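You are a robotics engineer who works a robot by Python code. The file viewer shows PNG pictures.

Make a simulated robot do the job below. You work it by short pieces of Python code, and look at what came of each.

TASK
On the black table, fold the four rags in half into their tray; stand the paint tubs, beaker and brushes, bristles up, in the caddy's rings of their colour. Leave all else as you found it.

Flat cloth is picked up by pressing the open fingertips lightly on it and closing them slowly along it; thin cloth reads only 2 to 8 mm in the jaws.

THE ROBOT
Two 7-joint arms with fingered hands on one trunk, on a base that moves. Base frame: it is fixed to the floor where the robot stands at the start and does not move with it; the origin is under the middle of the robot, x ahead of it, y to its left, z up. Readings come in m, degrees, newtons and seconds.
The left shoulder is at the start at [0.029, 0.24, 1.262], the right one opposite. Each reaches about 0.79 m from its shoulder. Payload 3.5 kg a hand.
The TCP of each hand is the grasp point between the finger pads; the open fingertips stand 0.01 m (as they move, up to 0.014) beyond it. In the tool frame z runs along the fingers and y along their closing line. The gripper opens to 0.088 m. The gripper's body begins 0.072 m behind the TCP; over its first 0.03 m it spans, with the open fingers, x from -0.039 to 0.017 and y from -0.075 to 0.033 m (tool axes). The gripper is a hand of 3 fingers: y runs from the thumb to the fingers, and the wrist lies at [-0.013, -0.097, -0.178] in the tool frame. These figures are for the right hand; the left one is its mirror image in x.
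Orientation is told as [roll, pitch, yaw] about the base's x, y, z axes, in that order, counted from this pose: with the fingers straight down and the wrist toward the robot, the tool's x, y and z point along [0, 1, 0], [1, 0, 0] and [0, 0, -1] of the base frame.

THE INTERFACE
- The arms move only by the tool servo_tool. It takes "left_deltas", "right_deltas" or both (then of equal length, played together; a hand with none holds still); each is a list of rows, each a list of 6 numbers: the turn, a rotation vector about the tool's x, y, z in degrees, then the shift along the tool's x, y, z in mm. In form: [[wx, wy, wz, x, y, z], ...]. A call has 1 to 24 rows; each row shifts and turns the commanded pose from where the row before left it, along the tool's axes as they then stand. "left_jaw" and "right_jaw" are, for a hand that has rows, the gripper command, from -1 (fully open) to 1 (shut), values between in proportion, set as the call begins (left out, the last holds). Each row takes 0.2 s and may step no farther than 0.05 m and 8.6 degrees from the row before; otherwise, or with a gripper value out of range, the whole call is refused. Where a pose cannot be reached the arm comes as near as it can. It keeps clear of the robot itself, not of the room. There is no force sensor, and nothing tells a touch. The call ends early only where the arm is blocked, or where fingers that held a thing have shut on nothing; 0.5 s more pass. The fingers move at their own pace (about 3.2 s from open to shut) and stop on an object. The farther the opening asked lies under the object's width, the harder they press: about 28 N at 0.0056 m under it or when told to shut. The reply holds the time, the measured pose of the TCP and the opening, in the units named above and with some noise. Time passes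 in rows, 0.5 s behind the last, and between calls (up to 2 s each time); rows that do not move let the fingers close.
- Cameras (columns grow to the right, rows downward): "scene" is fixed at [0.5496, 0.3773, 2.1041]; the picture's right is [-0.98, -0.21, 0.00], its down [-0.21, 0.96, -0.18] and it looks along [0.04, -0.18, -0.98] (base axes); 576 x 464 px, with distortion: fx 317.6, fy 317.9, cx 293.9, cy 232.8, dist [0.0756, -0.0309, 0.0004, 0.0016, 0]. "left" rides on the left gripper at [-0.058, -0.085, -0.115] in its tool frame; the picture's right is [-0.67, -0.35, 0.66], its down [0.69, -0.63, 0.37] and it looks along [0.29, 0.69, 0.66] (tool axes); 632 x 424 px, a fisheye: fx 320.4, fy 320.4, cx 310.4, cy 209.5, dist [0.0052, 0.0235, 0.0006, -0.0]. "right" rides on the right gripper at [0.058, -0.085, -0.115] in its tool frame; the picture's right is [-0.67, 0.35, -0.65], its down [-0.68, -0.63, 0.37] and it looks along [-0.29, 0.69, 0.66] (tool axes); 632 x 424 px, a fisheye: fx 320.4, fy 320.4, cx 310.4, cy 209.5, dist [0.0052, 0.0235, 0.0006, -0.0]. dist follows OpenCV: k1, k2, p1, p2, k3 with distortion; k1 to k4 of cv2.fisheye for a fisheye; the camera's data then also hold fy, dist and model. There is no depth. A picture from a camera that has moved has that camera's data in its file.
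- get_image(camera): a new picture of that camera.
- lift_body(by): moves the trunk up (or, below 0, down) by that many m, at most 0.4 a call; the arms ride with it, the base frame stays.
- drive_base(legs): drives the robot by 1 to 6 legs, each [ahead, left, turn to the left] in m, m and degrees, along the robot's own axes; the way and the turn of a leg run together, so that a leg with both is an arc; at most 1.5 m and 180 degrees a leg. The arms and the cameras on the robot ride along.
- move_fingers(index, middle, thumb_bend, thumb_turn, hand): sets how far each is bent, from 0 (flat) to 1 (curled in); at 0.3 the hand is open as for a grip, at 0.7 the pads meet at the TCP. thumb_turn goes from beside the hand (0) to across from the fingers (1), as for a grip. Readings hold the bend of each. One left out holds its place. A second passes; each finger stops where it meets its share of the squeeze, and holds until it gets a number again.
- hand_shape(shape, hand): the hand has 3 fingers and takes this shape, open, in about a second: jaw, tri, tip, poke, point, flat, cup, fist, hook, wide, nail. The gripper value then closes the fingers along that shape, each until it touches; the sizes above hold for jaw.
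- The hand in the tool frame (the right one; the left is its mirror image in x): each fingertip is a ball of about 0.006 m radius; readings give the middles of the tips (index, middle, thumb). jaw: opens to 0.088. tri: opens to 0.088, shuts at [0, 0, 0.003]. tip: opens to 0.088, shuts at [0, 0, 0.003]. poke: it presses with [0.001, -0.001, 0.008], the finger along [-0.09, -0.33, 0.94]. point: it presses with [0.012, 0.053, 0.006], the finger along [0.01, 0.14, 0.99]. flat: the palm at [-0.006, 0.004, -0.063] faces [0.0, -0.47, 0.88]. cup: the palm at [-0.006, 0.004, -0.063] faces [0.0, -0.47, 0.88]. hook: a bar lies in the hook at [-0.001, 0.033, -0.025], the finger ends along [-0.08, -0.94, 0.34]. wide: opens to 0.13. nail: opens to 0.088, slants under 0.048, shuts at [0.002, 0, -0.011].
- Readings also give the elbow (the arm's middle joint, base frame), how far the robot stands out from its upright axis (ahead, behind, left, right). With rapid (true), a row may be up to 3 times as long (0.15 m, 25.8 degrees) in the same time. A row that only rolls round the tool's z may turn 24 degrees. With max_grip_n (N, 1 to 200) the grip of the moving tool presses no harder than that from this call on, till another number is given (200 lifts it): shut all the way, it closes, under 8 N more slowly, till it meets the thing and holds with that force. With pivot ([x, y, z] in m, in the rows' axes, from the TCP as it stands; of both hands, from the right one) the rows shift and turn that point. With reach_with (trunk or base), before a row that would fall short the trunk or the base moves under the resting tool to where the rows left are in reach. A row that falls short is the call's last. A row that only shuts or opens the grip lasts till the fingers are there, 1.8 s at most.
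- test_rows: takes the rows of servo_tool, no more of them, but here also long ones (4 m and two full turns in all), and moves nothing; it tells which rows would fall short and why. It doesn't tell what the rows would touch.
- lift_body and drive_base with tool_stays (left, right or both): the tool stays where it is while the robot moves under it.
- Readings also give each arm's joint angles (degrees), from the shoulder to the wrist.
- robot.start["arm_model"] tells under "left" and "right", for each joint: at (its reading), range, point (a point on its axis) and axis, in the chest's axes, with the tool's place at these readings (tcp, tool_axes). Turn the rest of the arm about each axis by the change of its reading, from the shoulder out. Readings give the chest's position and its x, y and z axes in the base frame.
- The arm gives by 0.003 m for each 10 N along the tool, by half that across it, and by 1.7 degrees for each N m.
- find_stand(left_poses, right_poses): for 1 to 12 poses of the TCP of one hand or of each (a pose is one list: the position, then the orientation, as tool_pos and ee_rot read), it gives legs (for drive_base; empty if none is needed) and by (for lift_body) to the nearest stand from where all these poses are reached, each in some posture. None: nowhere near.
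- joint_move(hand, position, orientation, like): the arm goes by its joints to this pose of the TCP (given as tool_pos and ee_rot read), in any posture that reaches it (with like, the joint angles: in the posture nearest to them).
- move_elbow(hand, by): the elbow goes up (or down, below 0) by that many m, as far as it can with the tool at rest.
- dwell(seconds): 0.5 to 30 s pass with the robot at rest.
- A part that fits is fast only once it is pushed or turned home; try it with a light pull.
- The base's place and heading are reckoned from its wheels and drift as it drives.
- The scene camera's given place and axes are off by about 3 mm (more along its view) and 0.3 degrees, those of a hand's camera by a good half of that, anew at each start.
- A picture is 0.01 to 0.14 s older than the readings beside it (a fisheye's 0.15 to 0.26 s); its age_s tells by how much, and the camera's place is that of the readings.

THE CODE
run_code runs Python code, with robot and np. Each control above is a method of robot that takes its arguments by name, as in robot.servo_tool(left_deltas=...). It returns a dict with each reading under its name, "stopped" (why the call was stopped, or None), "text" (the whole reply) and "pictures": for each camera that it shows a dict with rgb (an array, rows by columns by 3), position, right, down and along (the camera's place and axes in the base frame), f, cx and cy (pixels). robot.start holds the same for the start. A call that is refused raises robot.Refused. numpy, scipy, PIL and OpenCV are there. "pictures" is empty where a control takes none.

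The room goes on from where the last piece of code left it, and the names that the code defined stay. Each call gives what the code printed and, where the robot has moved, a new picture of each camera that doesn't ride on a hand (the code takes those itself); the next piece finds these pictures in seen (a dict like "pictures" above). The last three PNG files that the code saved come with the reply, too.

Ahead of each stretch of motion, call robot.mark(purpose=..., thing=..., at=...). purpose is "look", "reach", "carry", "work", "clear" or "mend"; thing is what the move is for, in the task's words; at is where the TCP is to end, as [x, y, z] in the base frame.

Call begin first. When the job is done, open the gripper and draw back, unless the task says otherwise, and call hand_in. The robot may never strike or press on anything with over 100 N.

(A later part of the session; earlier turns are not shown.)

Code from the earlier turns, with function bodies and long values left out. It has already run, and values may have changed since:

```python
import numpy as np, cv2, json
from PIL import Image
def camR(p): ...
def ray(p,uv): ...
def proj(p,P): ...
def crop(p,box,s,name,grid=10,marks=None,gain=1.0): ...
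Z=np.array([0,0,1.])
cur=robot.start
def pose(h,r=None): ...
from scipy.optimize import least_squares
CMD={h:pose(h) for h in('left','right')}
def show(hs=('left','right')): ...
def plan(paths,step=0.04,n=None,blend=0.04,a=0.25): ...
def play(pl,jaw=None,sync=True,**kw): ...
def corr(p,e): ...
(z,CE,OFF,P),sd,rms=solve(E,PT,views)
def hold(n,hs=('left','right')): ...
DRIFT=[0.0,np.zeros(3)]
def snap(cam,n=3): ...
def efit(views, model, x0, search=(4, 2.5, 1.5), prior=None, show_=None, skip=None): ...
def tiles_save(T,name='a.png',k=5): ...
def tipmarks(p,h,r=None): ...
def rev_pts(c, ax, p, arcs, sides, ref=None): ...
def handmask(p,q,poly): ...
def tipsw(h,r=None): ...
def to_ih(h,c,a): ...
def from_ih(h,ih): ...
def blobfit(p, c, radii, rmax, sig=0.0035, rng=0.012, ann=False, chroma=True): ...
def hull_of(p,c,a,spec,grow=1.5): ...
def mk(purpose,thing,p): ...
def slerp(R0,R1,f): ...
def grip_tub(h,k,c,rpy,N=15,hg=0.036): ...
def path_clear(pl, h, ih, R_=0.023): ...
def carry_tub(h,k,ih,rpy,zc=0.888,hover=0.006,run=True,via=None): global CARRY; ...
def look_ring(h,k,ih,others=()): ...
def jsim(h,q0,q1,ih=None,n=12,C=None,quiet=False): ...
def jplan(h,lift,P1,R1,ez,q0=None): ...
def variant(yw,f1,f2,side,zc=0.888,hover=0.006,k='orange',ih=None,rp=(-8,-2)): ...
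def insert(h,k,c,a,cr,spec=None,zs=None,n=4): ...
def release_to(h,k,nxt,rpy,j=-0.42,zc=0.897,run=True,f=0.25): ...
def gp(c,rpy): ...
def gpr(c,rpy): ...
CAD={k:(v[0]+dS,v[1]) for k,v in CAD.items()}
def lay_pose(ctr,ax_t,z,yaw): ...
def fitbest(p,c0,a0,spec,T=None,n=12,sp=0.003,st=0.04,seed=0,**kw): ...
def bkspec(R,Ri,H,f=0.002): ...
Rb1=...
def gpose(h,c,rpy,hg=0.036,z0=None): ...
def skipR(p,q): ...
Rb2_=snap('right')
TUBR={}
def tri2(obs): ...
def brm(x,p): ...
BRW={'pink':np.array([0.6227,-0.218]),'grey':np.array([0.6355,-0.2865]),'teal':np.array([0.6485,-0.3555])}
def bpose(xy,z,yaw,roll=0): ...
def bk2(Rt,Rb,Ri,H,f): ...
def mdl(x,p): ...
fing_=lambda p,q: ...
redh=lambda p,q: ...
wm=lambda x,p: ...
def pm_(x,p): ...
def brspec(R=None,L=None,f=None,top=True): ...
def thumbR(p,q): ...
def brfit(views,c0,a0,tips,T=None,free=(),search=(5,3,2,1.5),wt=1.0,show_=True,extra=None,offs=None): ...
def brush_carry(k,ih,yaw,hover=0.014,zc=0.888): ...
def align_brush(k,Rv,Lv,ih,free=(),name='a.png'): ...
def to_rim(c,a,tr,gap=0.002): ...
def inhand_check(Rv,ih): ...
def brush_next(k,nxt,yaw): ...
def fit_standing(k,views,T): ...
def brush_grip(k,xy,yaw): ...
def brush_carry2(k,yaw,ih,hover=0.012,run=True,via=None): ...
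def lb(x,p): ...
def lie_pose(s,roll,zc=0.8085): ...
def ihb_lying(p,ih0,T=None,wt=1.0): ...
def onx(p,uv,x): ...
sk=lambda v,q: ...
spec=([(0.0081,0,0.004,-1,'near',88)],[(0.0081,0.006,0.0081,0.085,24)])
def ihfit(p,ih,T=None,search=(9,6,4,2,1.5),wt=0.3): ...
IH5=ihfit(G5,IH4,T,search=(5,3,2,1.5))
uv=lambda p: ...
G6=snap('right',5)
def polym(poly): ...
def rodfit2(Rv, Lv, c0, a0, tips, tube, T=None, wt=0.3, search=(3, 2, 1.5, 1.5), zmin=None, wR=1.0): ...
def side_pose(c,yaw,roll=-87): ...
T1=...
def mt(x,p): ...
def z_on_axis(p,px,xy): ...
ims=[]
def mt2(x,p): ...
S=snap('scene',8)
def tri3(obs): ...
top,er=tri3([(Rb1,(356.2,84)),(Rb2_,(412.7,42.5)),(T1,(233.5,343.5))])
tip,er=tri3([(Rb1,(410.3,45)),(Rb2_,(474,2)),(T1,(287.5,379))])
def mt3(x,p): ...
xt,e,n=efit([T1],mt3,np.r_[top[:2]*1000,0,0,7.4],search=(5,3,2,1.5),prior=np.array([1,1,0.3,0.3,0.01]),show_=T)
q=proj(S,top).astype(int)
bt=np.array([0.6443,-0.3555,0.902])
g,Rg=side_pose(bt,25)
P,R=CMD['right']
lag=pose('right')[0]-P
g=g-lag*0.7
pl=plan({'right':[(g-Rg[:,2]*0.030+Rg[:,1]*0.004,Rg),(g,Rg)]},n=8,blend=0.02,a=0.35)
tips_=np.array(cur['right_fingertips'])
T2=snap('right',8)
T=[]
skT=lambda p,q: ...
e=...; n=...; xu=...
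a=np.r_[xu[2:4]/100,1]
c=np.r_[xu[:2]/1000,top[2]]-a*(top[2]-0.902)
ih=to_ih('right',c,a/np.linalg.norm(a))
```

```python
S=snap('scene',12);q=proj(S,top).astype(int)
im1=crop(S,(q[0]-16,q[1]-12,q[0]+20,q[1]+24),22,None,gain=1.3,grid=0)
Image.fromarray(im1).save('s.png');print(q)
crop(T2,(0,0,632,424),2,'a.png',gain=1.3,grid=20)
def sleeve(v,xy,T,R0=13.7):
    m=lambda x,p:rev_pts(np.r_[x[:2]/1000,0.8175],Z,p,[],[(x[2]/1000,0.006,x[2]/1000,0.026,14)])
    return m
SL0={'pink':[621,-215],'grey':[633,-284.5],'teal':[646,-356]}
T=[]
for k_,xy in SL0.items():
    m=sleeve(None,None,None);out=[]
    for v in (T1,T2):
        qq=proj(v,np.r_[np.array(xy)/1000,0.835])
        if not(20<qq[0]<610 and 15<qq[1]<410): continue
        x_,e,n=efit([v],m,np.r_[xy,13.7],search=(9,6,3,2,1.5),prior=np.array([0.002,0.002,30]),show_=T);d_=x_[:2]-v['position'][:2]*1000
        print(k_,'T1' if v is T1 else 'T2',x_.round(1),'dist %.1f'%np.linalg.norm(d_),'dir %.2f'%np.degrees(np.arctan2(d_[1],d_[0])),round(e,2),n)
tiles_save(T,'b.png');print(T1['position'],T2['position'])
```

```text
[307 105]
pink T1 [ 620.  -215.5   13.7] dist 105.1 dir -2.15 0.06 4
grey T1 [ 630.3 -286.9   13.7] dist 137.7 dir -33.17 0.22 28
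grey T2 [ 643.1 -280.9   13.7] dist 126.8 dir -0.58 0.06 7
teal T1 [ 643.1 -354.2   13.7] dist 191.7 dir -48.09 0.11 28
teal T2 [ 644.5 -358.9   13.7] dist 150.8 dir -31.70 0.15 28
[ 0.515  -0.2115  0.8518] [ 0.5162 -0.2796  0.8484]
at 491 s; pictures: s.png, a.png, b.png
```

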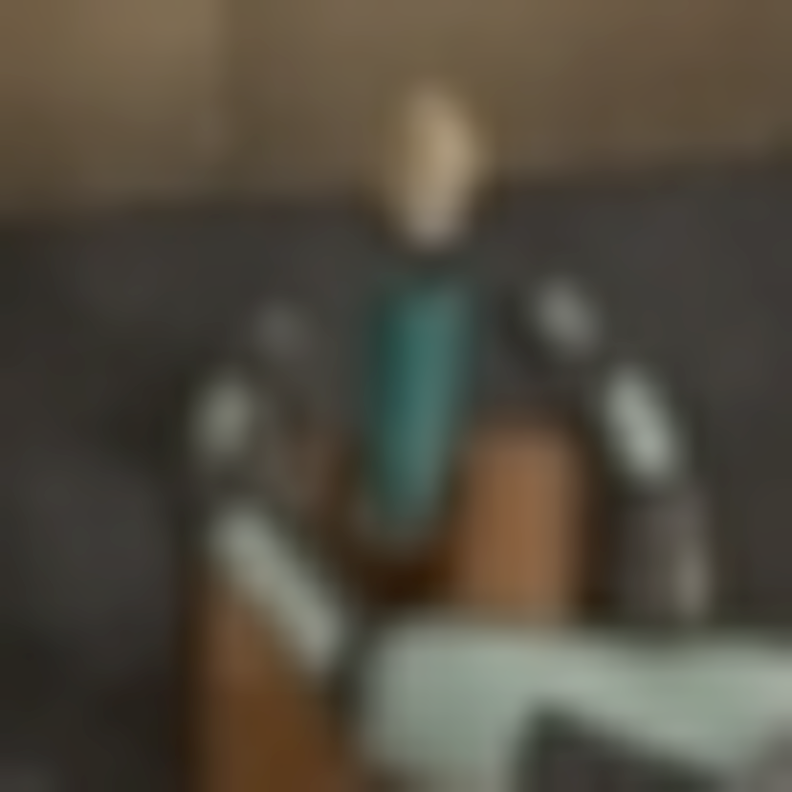

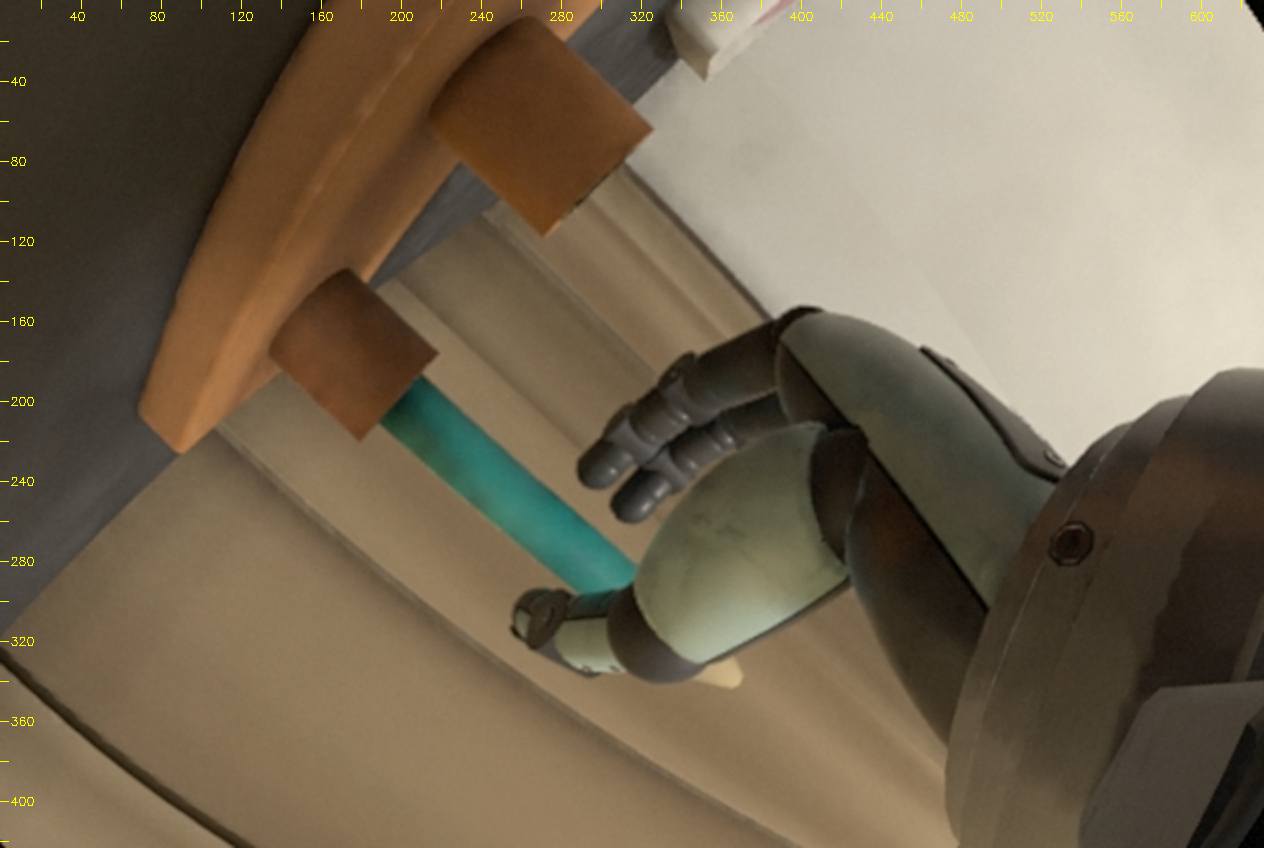

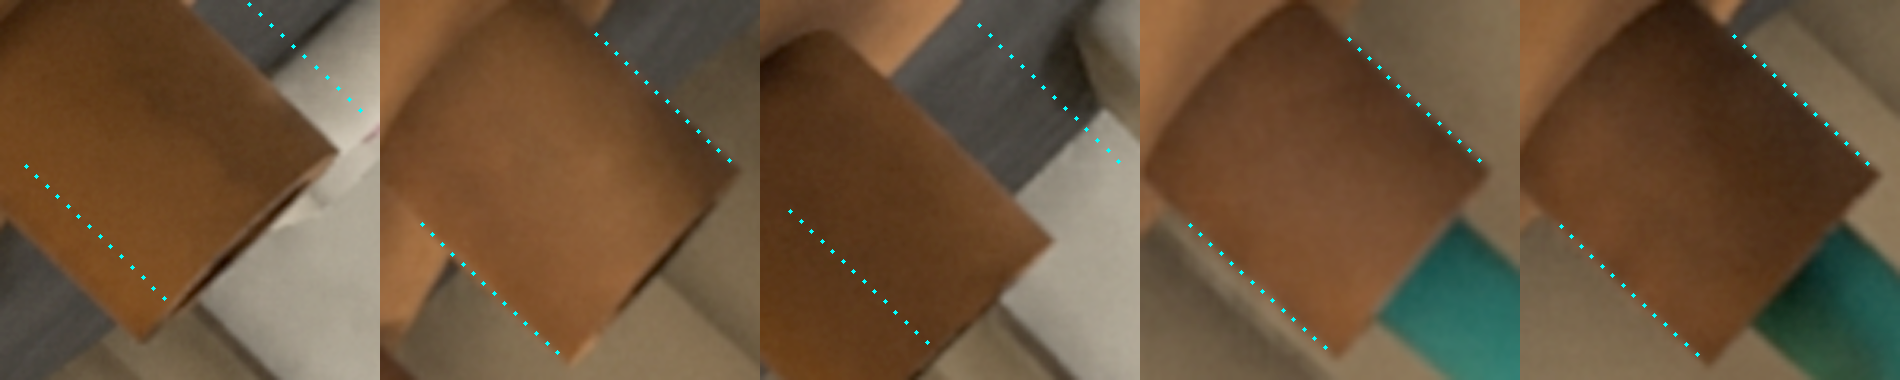

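```python
m=sleeve(None,None,None);T=[];M={}
for k_,v,nm_,pxs in (('pink',T1,'T1',[(326,48),(265,106)]),('grey',T1,'T1',[(207,174),(166,221)]),('teal',T1,'T1',[(149,247),(121,284)]),('grey',T2,'T2',[(326,64),(272,117)]),('teal',T2,'T2',[(218,176),(179,220)])):
    d=[ray(v,px)[0][:2] for px in pxs];d=[u_/np.linalg.norm(u_) for u_ in d];D_=13.7/(np.linalg.norm(d[0]-d[1])/2);dm=(d[0]+d[1]);dm/=np.linalg.norm(dm)
    x_,e,n=efit([v],m,np.r_[v['position'][:2]*1000+dm*D_,13.7],search=(3,2,1.5),prior=np.array([0.002,0.002,30]),show_=T);d_=x_[:2]-v['position'][:2]*1000;M[k_,nm_]=d_
    print(k_,nm_,'dist %.1f'%np.linalg.norm(d_),'dir %.2f'%np.degrees(np.arctan2(d_[1],d_[0])),round(e,2),n)
tiles_save(T,'b.png')
b=(T2['position']-T1['position'])[:2]*1000
for k_ in ('grey','teal'):
    bb=M[k_,'T1']-M[k_,'T2'];t_=np.linalg.solve(np.c_[M[k_,'T1'],-M[k_,'T2']],b);print(k_,'baseline by size',bb.round(1),'scale',np.linalg.norm(b)/np.linalg.norm(bb),'by angles',t_.round(3))
print('spacing',M['teal','T1']-M['grey','T1'],M['teal','T2']-M['grey','T2'],M['grey','T1']-M['pink','T1'],b)
```

```text
pink T1 dist 101.7 dir -4.72 0.21 23
grey T1 dist 137.6 dir -33.17 0.23 28
teal T1 dist 191.7 dir -48.09 0.09 28
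grey T2 dist 114.8 dir -5.90 0.18 28
teal T2 dist 150.8 dir -31.70 0.14 28
grey baseline by size [  1.  -63.5] scale 1.0724651481626084 by angles [1.072 1.071]
teal baseline by size [ -0.3 -63.4] scale 1.0736496622987823 by angles [1.059 1.048]
spacing [ 12.8857 -67.402 ] [ 14.1578 -67.4647] [ 13.8425 -66.9181] [  1.1835 -68.0894]
at 491 s; pictures: b.png
```

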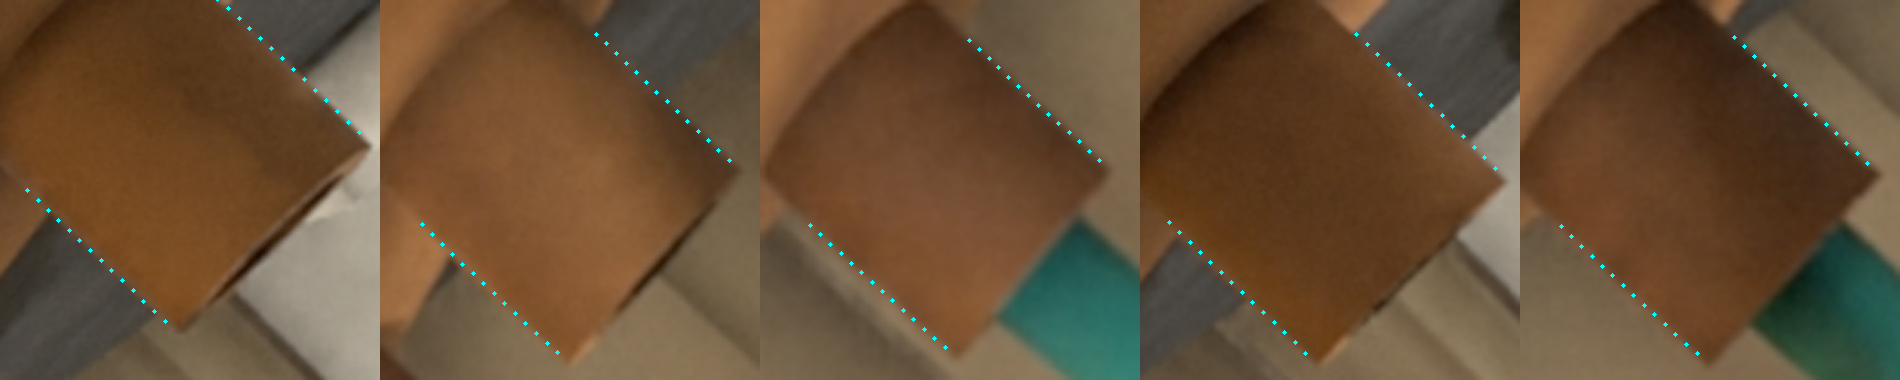

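```python
pics={k_:v for k_,v in globals().items() if isinstance(v,dict) and 'rgb' in v and 'position' in v}
pc=np.array([0.632,-0.287,0.84]);out=[]
for k_,v in pics.items():
    try:
        q=proj(v,pc);dist=np.linalg.norm(pc-np.array(v['position']))
        if v['model']=='fisheye' and 30<q[0]<600 and 30<q[1]<394 and dist<0.35 and (pc-v['position'])@np.array(v['along'])>0: out.append((k_,v.get('cam'),q.round().tolist(),np.round(v['position'],3).tolist()))
    except Exception as e: pass
for o_ in out: print(o_)
print([k_ for k_,v in pics.items() if v['rgb'].shape[0]==464])
print(CE,DRIFT)
```

```text
('v', 'right', [297.0, 71.0], [0.516, -0.28, 0.848])
('R2c', 'right', [428.0, 344.0], [0.446, -0.099, 0.983])
('RR', 'right', [305.0, 302.0], [0.562, -0.126, 1.037])
('G2', 'right', [430.0, 130.0], [0.603, 0.014, 0.934])
('G3', 'right', [430.0, 130.0], [0.603, 0.014, 0.934])
('Rb1', 'right', [217.0, 147.0], [0.524, -0.182, 1.008])
('Rb2_', 'right', [254.0, 106.0], [0.525, -0.183, 0.958])
('Rp1', 'right', [258.0, 314.0], [0.565, -0.128, 1.106])
('Rp2', 'right', [305.0, 302.0], [0.562, -0.126, 1.037])
('Rp3', 'right', [305.0, 302.0], [0.562, -0.126, 1.037])
('Rp4', 'right', [264.0, 312.0], [0.562, -0.126, 1.097])
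('Rg1', 'right', [192.0, 304.0], [0.578, -0.192, 1.107])
('Rg2', 'right', [227.0, 294.0], [0.579, -0.192, 1.038])
('Rg6', 'right', [361.0, 154.0], [0.509, -0.106, 0.973])
('Rg7', 'right', [393.0, 131.0], [0.512, -0.104, 0.939])
('Rg8', 'right', [394.0, 131.0], [0.512, -0.103, 0.939])
('Rg9', 'right', [368.0, 153.0], [0.511, -0.103, 0.968])
('Rg10', 'right', [368.0, 153.0], [0.511, -0.103, 0.968])
('Rv1', 'right', [402.0, 152.0], [0.611, 0.013, 0.962])
('Rv2', 'right', [430.0, 129.0], [0.603, 0.016, 0.933])
('G1', 'right', [430.0, 130.0], [0.603, 0.014, 0.934])
('G4', 'right', [421.0, 136.0], [0.603, 0.014, 0.946])
('G5', 'right', [421.0, 136.0], [0.603, 0.014, 0.945])
('T1', 'right', [179.0, 188.0], [0.515, -0.212, 0.852])
('T2', 'right', [297.0, 71.0], [0.516, -0.28, 0.848])
['S0c', 'S4', 'S5', 'S6', 'S7', 'SS', 'S8', 'S9', 'S', 'S_empty', 'Sn']
{'scene': array([ 0.7058,  0.3658,  0.1559, -0.0652,  0.212 ,  0.1253]), 'left': array([-0.9841,  0.2327,  5.4883, -0.0373, -0.0961, -0.0138]), 'right': array([-0.3141, -1.3365, -4.8404, -0.4582,  0.2045, -0.2486])} [np.float64(0.7432948993354493), array([0.0085, 0.0004, 0.    ])]
at 491 s; pictures: none, as the robot has not moved
```

```python
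names_=['Rp1','Rp2','Rp4','Rg1','Rg2','Rg6','Rg7','Rg9','Rv0','Rv1','Rv2','G4','R2c','Rb1','Rb2_']
near_=np.array([0.6443,-0.3555]);far_=np.array([0.6505,-0.3626]);T=[]
for k_ in names_:
    v=globals()[k_];q=proj(v,np.r_[far_,0.885])
    if not(0<q[0]<632 and 0<q[1]<424): print(k_,'out',q);continue
    x0_,y0_=int(np.clip(q[0]-55,0,632-110)),int(np.clip(q[1]-55,0,424-110))
    im=crop(v,(x0_,y0_,x0_+110,y0_+110),3.4,None,grid=0,gain=1.3)
    for xy,col in ((near_,(255,0,0)),(far_,(255,255,0))):
        for u_,v_ in proj(v,np.array([np.r_[xy,z_] for z_ in (0.85,0.87,0.89,0.921)])): cv2.circle(im,(int((u_-x0_+.5)*3.4),int((v_-y0_+.5)*3.4)),2,col,-1)
    cv2.putText(im,k_,(5,20),0,.6,(255,255,255),1);T.append(cv2.resize(im,(374,374)))
tiles_save(T,'a.png',k=5)
```

```text
at 491 s; pictures: a.png
```

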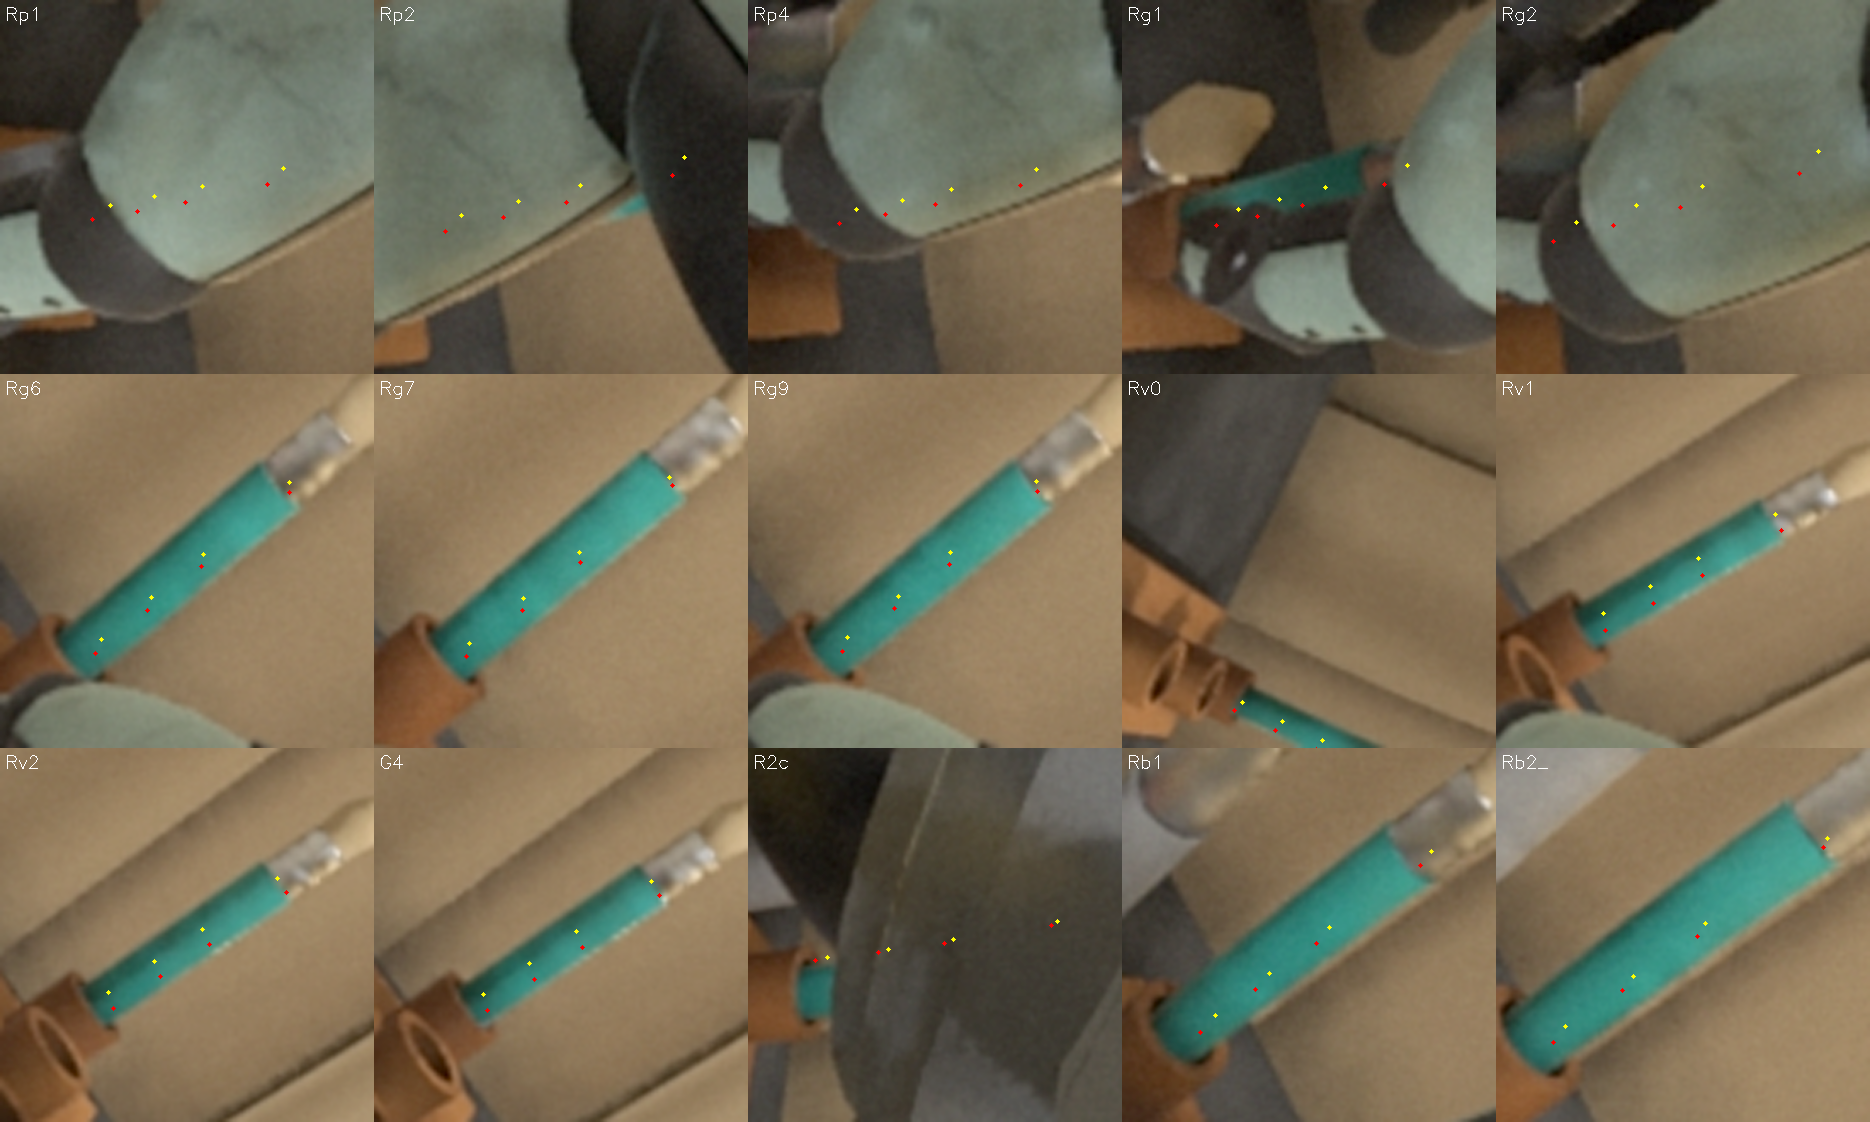

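```python
def tile(v,P_,hw,s_,lab):
    q=proj(v,P_);x0_,y0_=int(np.clip(q[0]-hw,0,632-2*hw)),int(np.clip(q[1]-hw,0,424-2*hw))
    im=crop(v,(x0_,y0_,x0_+2*hw,y0_+2*hw),s_,None,grid=5,gain=1.2);cv2.putText(im,lab,(im.shape[1]-70,im.shape[0]-8),0,.6,(255,255,255),1);return im
nn=['Rg1','Rg6','Rg7','Rv1','Rv2','T2']
tiles_save([tile(globals()[k_],np.r_[far_,0.942],36,8,k_) for k_ in nn],'a.png',k=3)
nn=['Rb1','Rb2_','Rg6','Rg7','Rv0','Rv1','Rv2','T1','T2']
tiles_save([tile(globals()[k_],np.r_[far_,0.843],32,8,k_) for k_ in nn],'b.png',k=3)
```

```text
at 491 s; pictures: a.png, b.png
```

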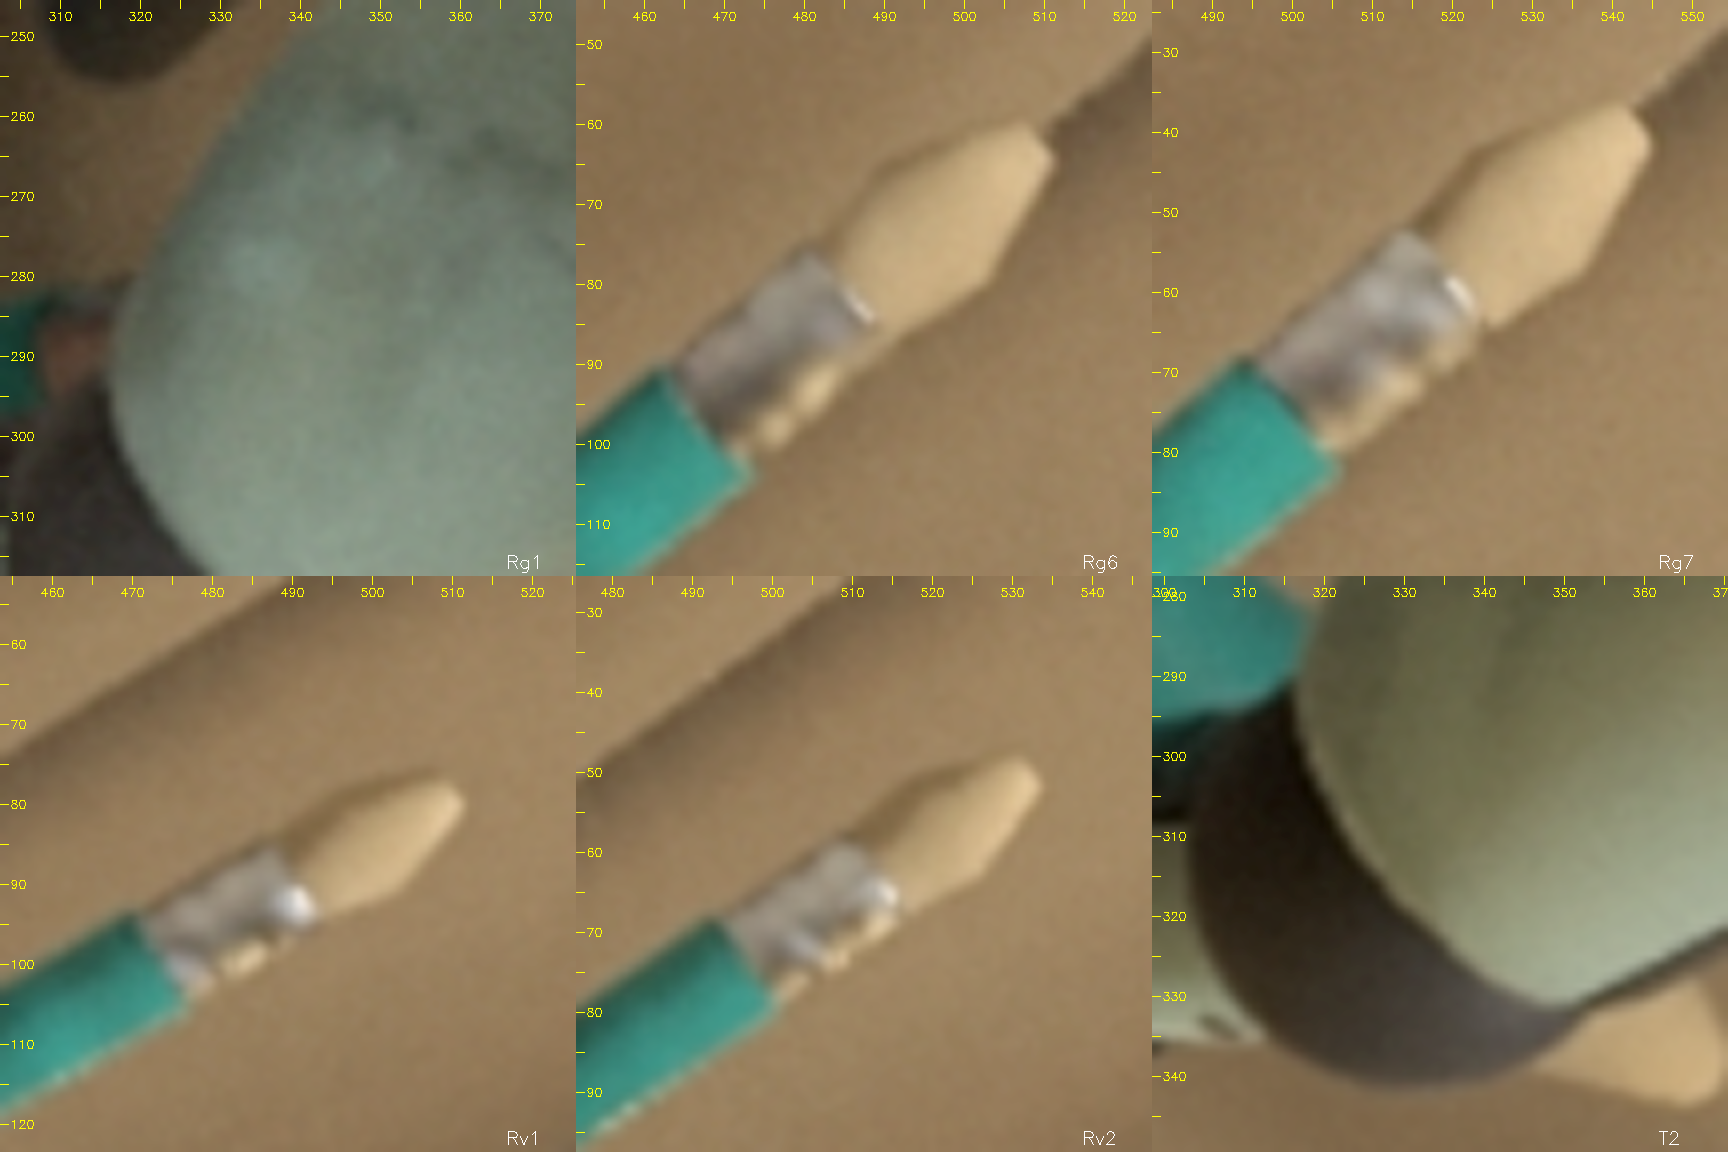

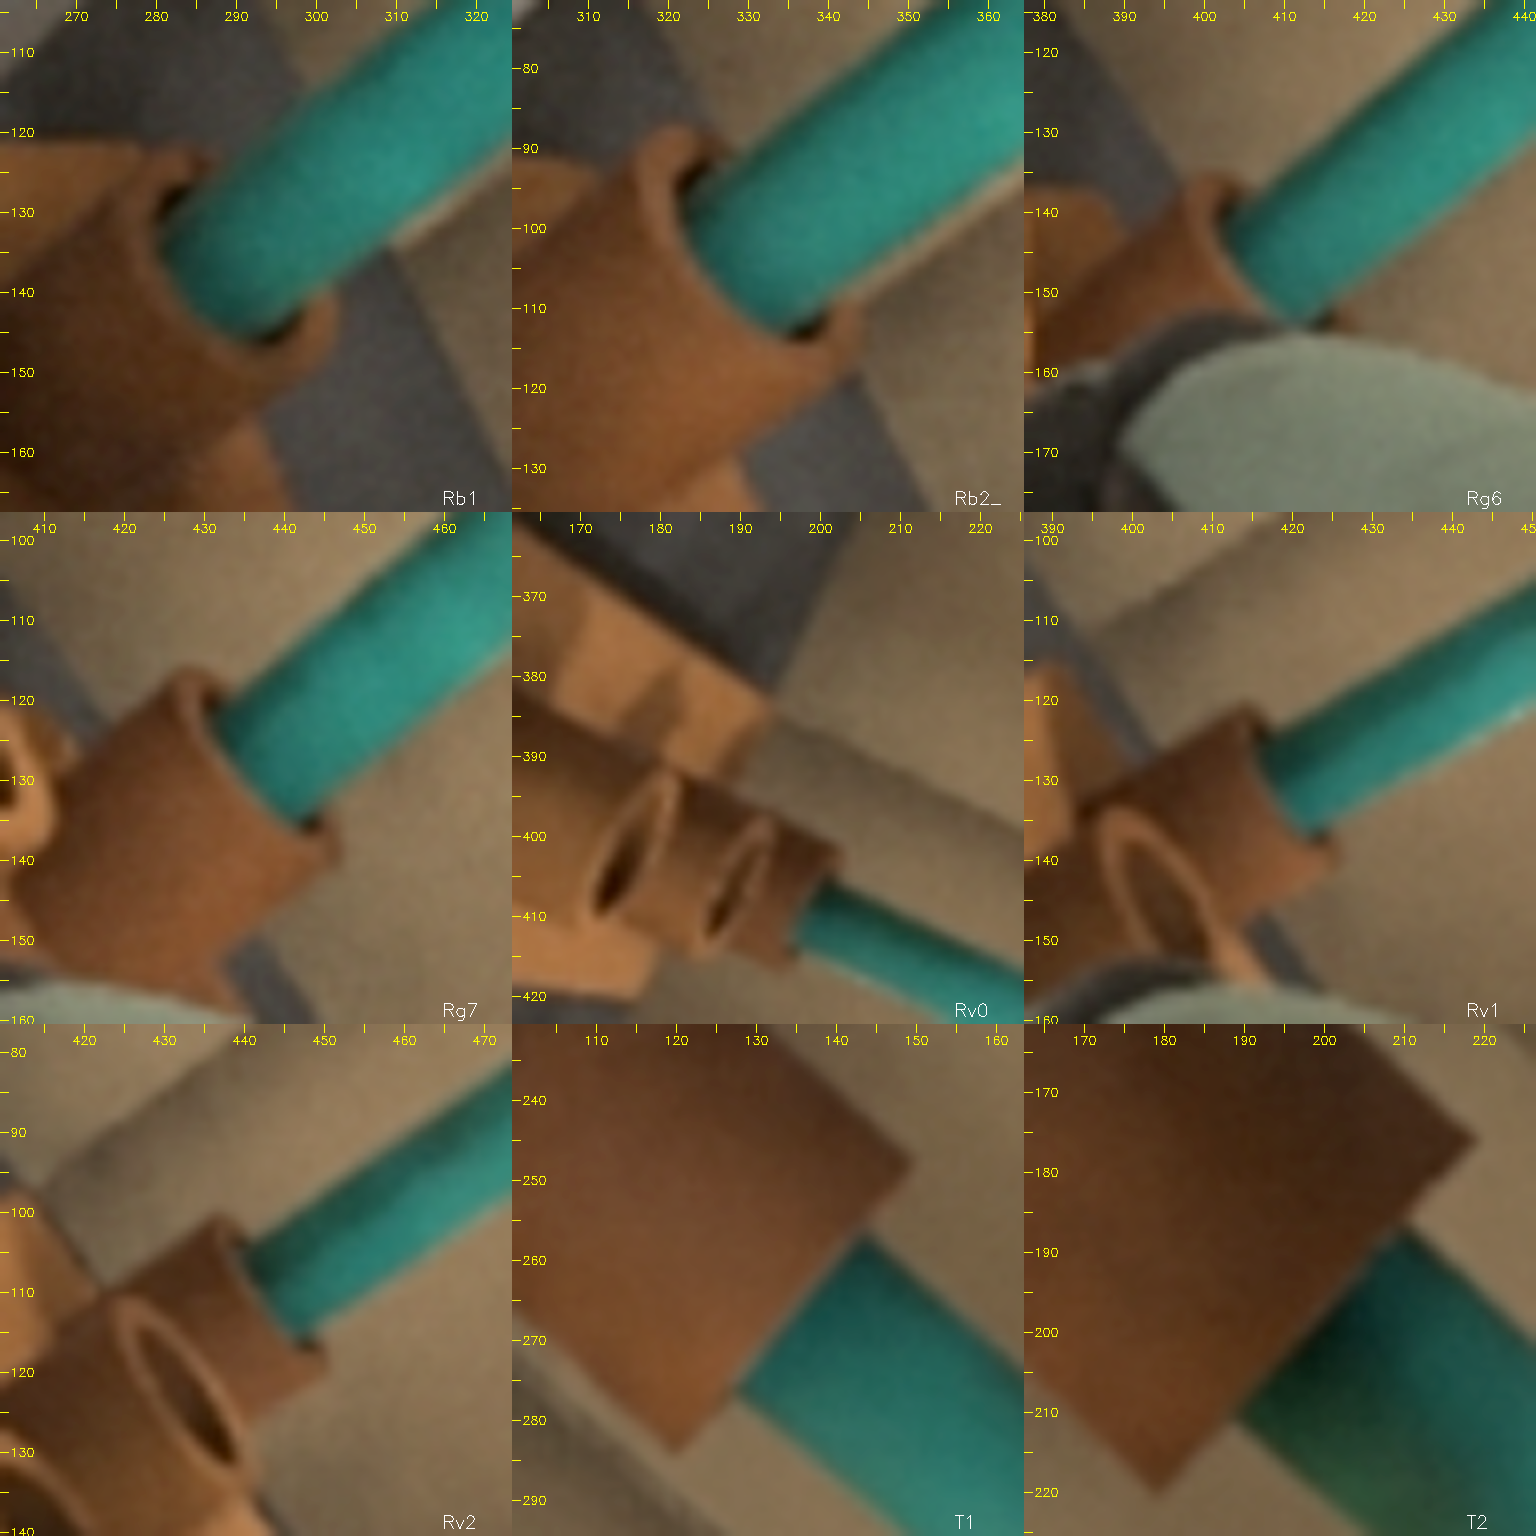

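```python
OB={'tip':{'Rb1':(410.3,45),'Rb2_':(474,2),'Rg6':(509,62.2),'Rg7':(543.4,39),'Rv1':(510.5,78.5),'Rv2':(532.5,49.8),'T1':(287.8,379.3),'T2':(368.5,340.5)},
'top':{'Rb1':(356.2,84),'Rb2_':(412.7,42.5),'Rg6':(468.5,97.2),'Rg7':(500.5,74.8),'Rv1':(473.8,99),'Rv2':(497,73.6),'T1':(233.5,343.5)},
'slv':{'Rb1':(290,136.2),'Rb2_':(331.2,102.2),'Rg7':(437,128.5),'Rv0':(199.3,409),'Rv1':(420,130.5),'Rv2':(443.4,110),'T1':(134.9,266.2),'T2':(199.2,198.2)}}
grp={'Rb1':0,'Rb2_':0,'Rg6':1,'Rg7':1,'Rv0':2,'Rv1':3,'Rv2':3,'T1':4,'T2':4};vn=list(grp)
light={k_:{q_:globals()[k_][q_] for q_ in globals()[k_] if q_ not in('rgb','lin2')} for k_ in vn}
tpw=tipsw('right');Pt2,Rt2=pose('right')
def ba(prior0,sig_m,sig_r,tipw=1):
    def un(y):
        X=y[:9].reshape(3,3)/1000;e=y[9:15];G=y[15:45].reshape(5,6);V=y[45:].reshape(len(vn),6)
        return X,e,G,V,{k_:corr(corr(light[k_],e),G[grp[k_]]+V[i]) for i,k_ in enumerate(vn)}
    def res(y):
        X,e,G,V,vs=un(y);r=[(proj(vs[k_],X[i])-px)/0.5 for i,nm_ in enumerate(OB) for k_,px in OB[nm_].items()]
        v0=corr(light['T2'],e);r.append(tipw*(proj(v0,tpw[:2])-(proj(light['T2'],tpw[:2])+[-2,1])).ravel()/1.2)
        r+=[(e-prior0)/np.r_[sig_m,sig_m,sig_m*1.5,[sig_r]*3],(G/np.r_[[0.8]*3,[0.1]*3]).ravel(),(V/np.r_[[0.3]*3,[0.05]*3]).ravel()]
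        return np.concatenate(r)
    y0=np.r_[650.5,-362.5,968,650.5,-362.5,921,650.5,-362.5,846,np.zeros(6+30+6*len(vn))]
    s=least_squares(res,y0);X,e,G,V,vs=un(s.x);C=np.linalg.inv(s.jac.T@s.jac)
    def inh(y):
        X,e,G,V,vs=un(y);c=X[1]*0.75+X[2]*0.25;v=vs['T2'];cc=camR(v).T@(c-v['position']);v0=corr(light['T2'],e);return Rt2.T@(v0['position']+camR(v0)@cc-Pt2)*1000
    J=np.array([(inh(s.x+1e-3*np.eye(len(y0))[i])-inh(s.x))/1e-3 for i in range(len(y0))]).T
    print('cost %.1f'%(2*s.cost),'mount',e.round(2),'pts',(X*1000).round(1).tolist(),'\n   rod in tool',inh(s.x).round(1),'+-',np.sqrt(np.diag(J@C@J.T)).round(1));return e
e1=ba(np.zeros(6),0.01,0.001,0);e2=ba(np.zeros(6),2,0.25);e3=ba(-CE['right'],1.7,0.17);e4=ba(np.zeros(6),10,1,0)
```

```text
cost 52.6 mount [ 0. -0. -0.  0. -0.  0.] pts [[649.0, -358.7, 968.7], [648.7, -357.8, 921.2], [649.3, -359.4, 844.9]] 
   rod in tool [-0.6 -1.8  6.1] +- [0.4 0.5 0.8]
cost 42.0 mount [ 1.77 -0.48 -0.42  0.05 -0.23  0.3 ] pts [[648.3, -358.6, 969.0], [648.2, -357.6, 921.7], [649.3, -359.1, 845.4]] 
   rod in tool [-0.6 -1.2  5.3] +- [0.5 0.8 1. ]
cost 46.0 mount [ 1.79  0.3   0.2   0.31 -0.26  0.31] pts [[648.8, -359.0, 969.0], [648.9, -358.0, 921.6], [650.3, -359.7, 845.2]] 
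   rod in tool [-0.9 -0.5  6.2] +- [0.5 0.8 1. ]
cost 36.6 mount [ 0.89 -2.77  2.13 -0.   -0.41  0.4 ] pts [[650.7, -359.1, 966.7], [650.7, -358.0, 919.5], [651.9, -359.3, 843.4]] 
   rod in tool [1.3 1.1 6.7] +- [2.1 3.1 2.4]
at 491 s; pictures: none, as the robot has not moved
```

```python
P,R=CMD['right'];dP=R[:,2]*0.0048+R[:,1]*0.0012
mk('reach','teal brush',P+dP);play({'right':[(P+dP*f,R) for f in (0.45,0.85,1)]})
T3=snap('right',4);r3=dict(cur)
play(hold(1,('right',)),jaw=1,max_grip_n=5);show(['right']);print(cur['right_fingertips'],cur['right_bend'])
T4=snap('right',8)
def kline(v,r_=None,x0=(0,-0.004,0.003),R_=7.8,T=None,skip=None):
    # where the handle's image line crosses the fingertips: k=0.8y-0.6z (mm, tool frame), for a fixed radius
    P_,Rr=pose('right',r_)
    def m(x,p):
        a=Rr@np.array([-1,x[2]/100,x[3]/100]);a/=np.linalg.norm(a);return rev_pts(P_+Rr@np.array([0,x[0],x[1]])/1000,a,p,[],[(R_/1000,-0.045,R_/1000,-0.008,24)])
    x,e,n=efit([v],m,np.array([x0[1]*1000,x0[2]*1000,0,-4]),search=(7,4,2,1.5),prior=np.array([0.02,0.02,0.05,0.05]),show_=T,skip=skip);print('y,z',x[:2].round(1),'k %.2f'%(0.8*x[0]-0.6*x[1]),'slope',x[2:].round(1),'k-slope %.1f'%(0.8*x[2]-0.6*x[3]),round(e,2),n);return x
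T=[];kline(T3,r3,T=T);kline(T4,T=T,skip=sk)
tiles_save(T,'b.png')
mk5=proj(T4,rev_pts(*from_ih('right',IH5),T4,*spec)[0])
Image.fromarray(np.hstack([crop(G6,(180,170,340,330),5,None,gain=1.3,grid=10,marks=mk5),crop(T4,(180,170,340,330),5,None,gain=1.3,grid=10,marks=mk5)])).save('a.png')
```

```text
right meas-cmd mm [ 0.0368 -0.8121 -0.747 ] deg [-0.1  0.  -0.2]
right meas-cmd mm [-0.0632 -0.8121 -0.747 ] deg [-0.1  0.  -0.2]
right [0.6498, -0.3567, 0.9014] [-87.1, 0.1, 24.84] gap 0.0105 elb [0.321, -0.201, 1.159] q [71.1, 114.5, -120.5, 94.5, -10.3, -68.8, 96.0]
t 493.5 base [0.0085, 0.237, np.float64(24.14)] chest [0.0518, 0.2555, 1.0767] pitch 13.4 [-0.159, 0.296] [0.72, 0.25, 0.5, 0.82]
[[0.0048, 0.0102, 0.0037], [-0.0094, 0.0092, 0.0042], [0.0001, -0.0143, 0.0019]] [0.66, 0.67, 0.62, 1.0]
y,z [-2.6  2.9] k -3.81 slope [-2.6 -8.9] k-slope 3.3 0.17 48
y,z [-2.8  3.7] k -4.49 slope [-3.8 -4.6] k-slope -0.3 0.17 48
at 493 s; pictures: scene, b.png, a.png
```

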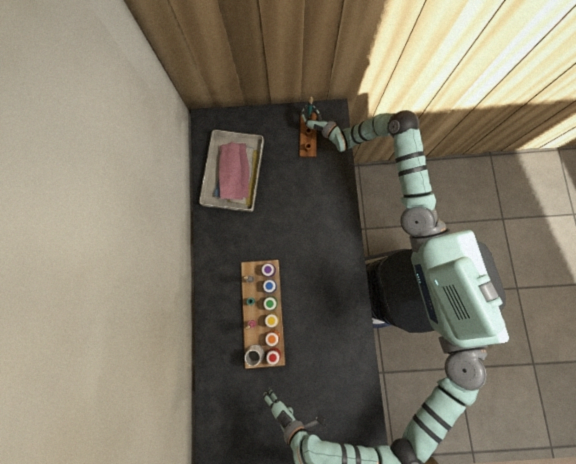

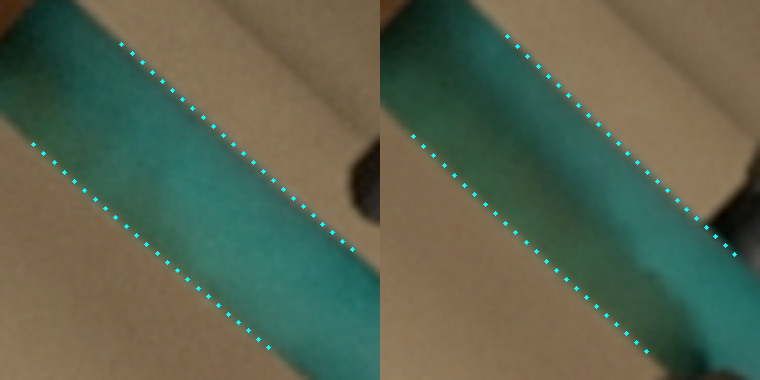

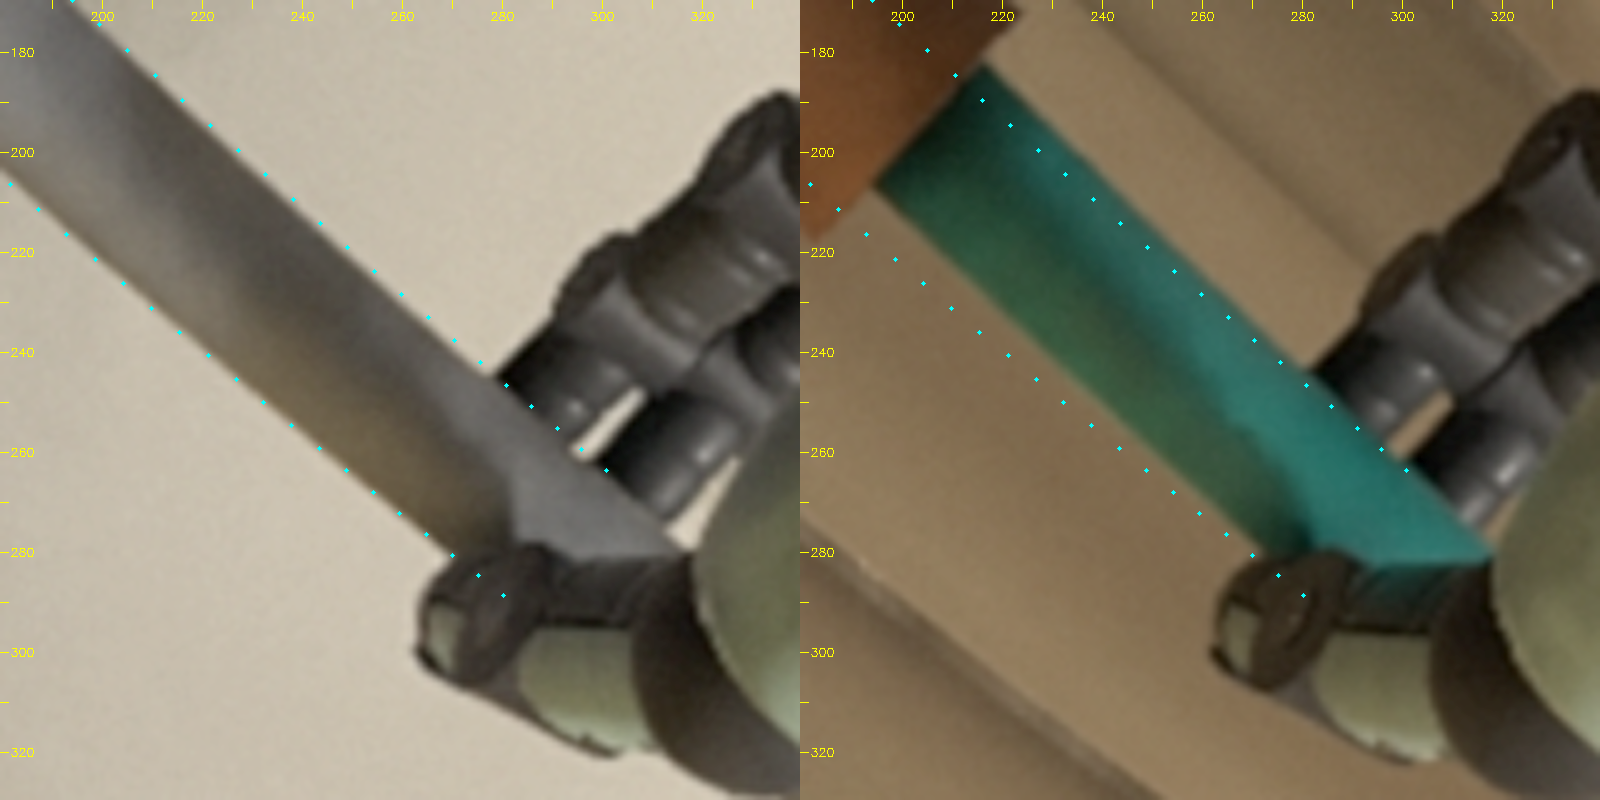

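```python
P,R=CMD['right'];mk('carry','teal brush',np.r_[TUBR['teal'][:2],0.904])
r=play({'right':[(P+Z*z_,R) for z_ in (0.004,0.013,0.025,0.037,0.049,0.058,0.063)]});show(['right']);print(cur['right_fingertips'],cur['right_bend'])
T5=snap('right',8);T=[];x5=kline(T5,T=T,skip=sk)
spec=([(0.0078,0,0.004,-1,'near',88)],[(0.0078,0.006,0.0078,0.085,24)])
ax=np.array([-1,x5[2]/100,x5[3]/100]);ax/=np.linalg.norm(ax)
IHT=ihfit(T5,(np.array([0,x5[0],x5[1]])/1000-ax*0.086,ax),T)
tiles_save(T,'b.png');crop(T5,(0,60,420,400),2.6,'a.png',gain=1.3,grid=20)
```

```text
right meas-cmd mm [-0.5632 -0.8121 -0.447 ] deg [-0.  -0.  -0.2]
right [0.6493, -0.3567, 0.9647] [-87.0, -0.0, 24.84] gap 0.0108 elb [0.273, -0.21, 1.183] q [77.9, 125.1, -115.5, 99.3, -12.1, -57.5, 81.2]
t 495.4 base [0.0085, 0.237, np.float64(24.14)] chest [0.0512, 0.2553, 1.0778] pitch 13.3 [-0.159, 0.296] [0.72, 0.25, 0.5, 0.82]
[[0.0048, 0.0102, 0.0037], [-0.0102, 0.0086, 0.0047], [0.0001, -0.0143, 0.0019]] [0.66, 0.67, 0.62, 1.0]
y,z [-2.6  3.8] k -4.37 slope [-5.4 -3.1] k-slope -2.5 0.17 48
base [ 652.7 -357.9  878. ] axis [-0.05  -0.038  0.998] e 0.12 67 ('radial', array([12.6, 12. , 11.7]), 'along', array([81.1, 96.1, 87.4]))
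  t 495.4 gap 0.0108 mid [ 0.02 -2.7   3.67] axis [-0.997 -0.061 -0.039] s 0.0867 tips [[4.8, 10.2, 3.7], [-10.2, 8.6, 4.7], [0.1, -14.3, 1.9]]
at 495 s; pictures: scene, b.png, a.png
```

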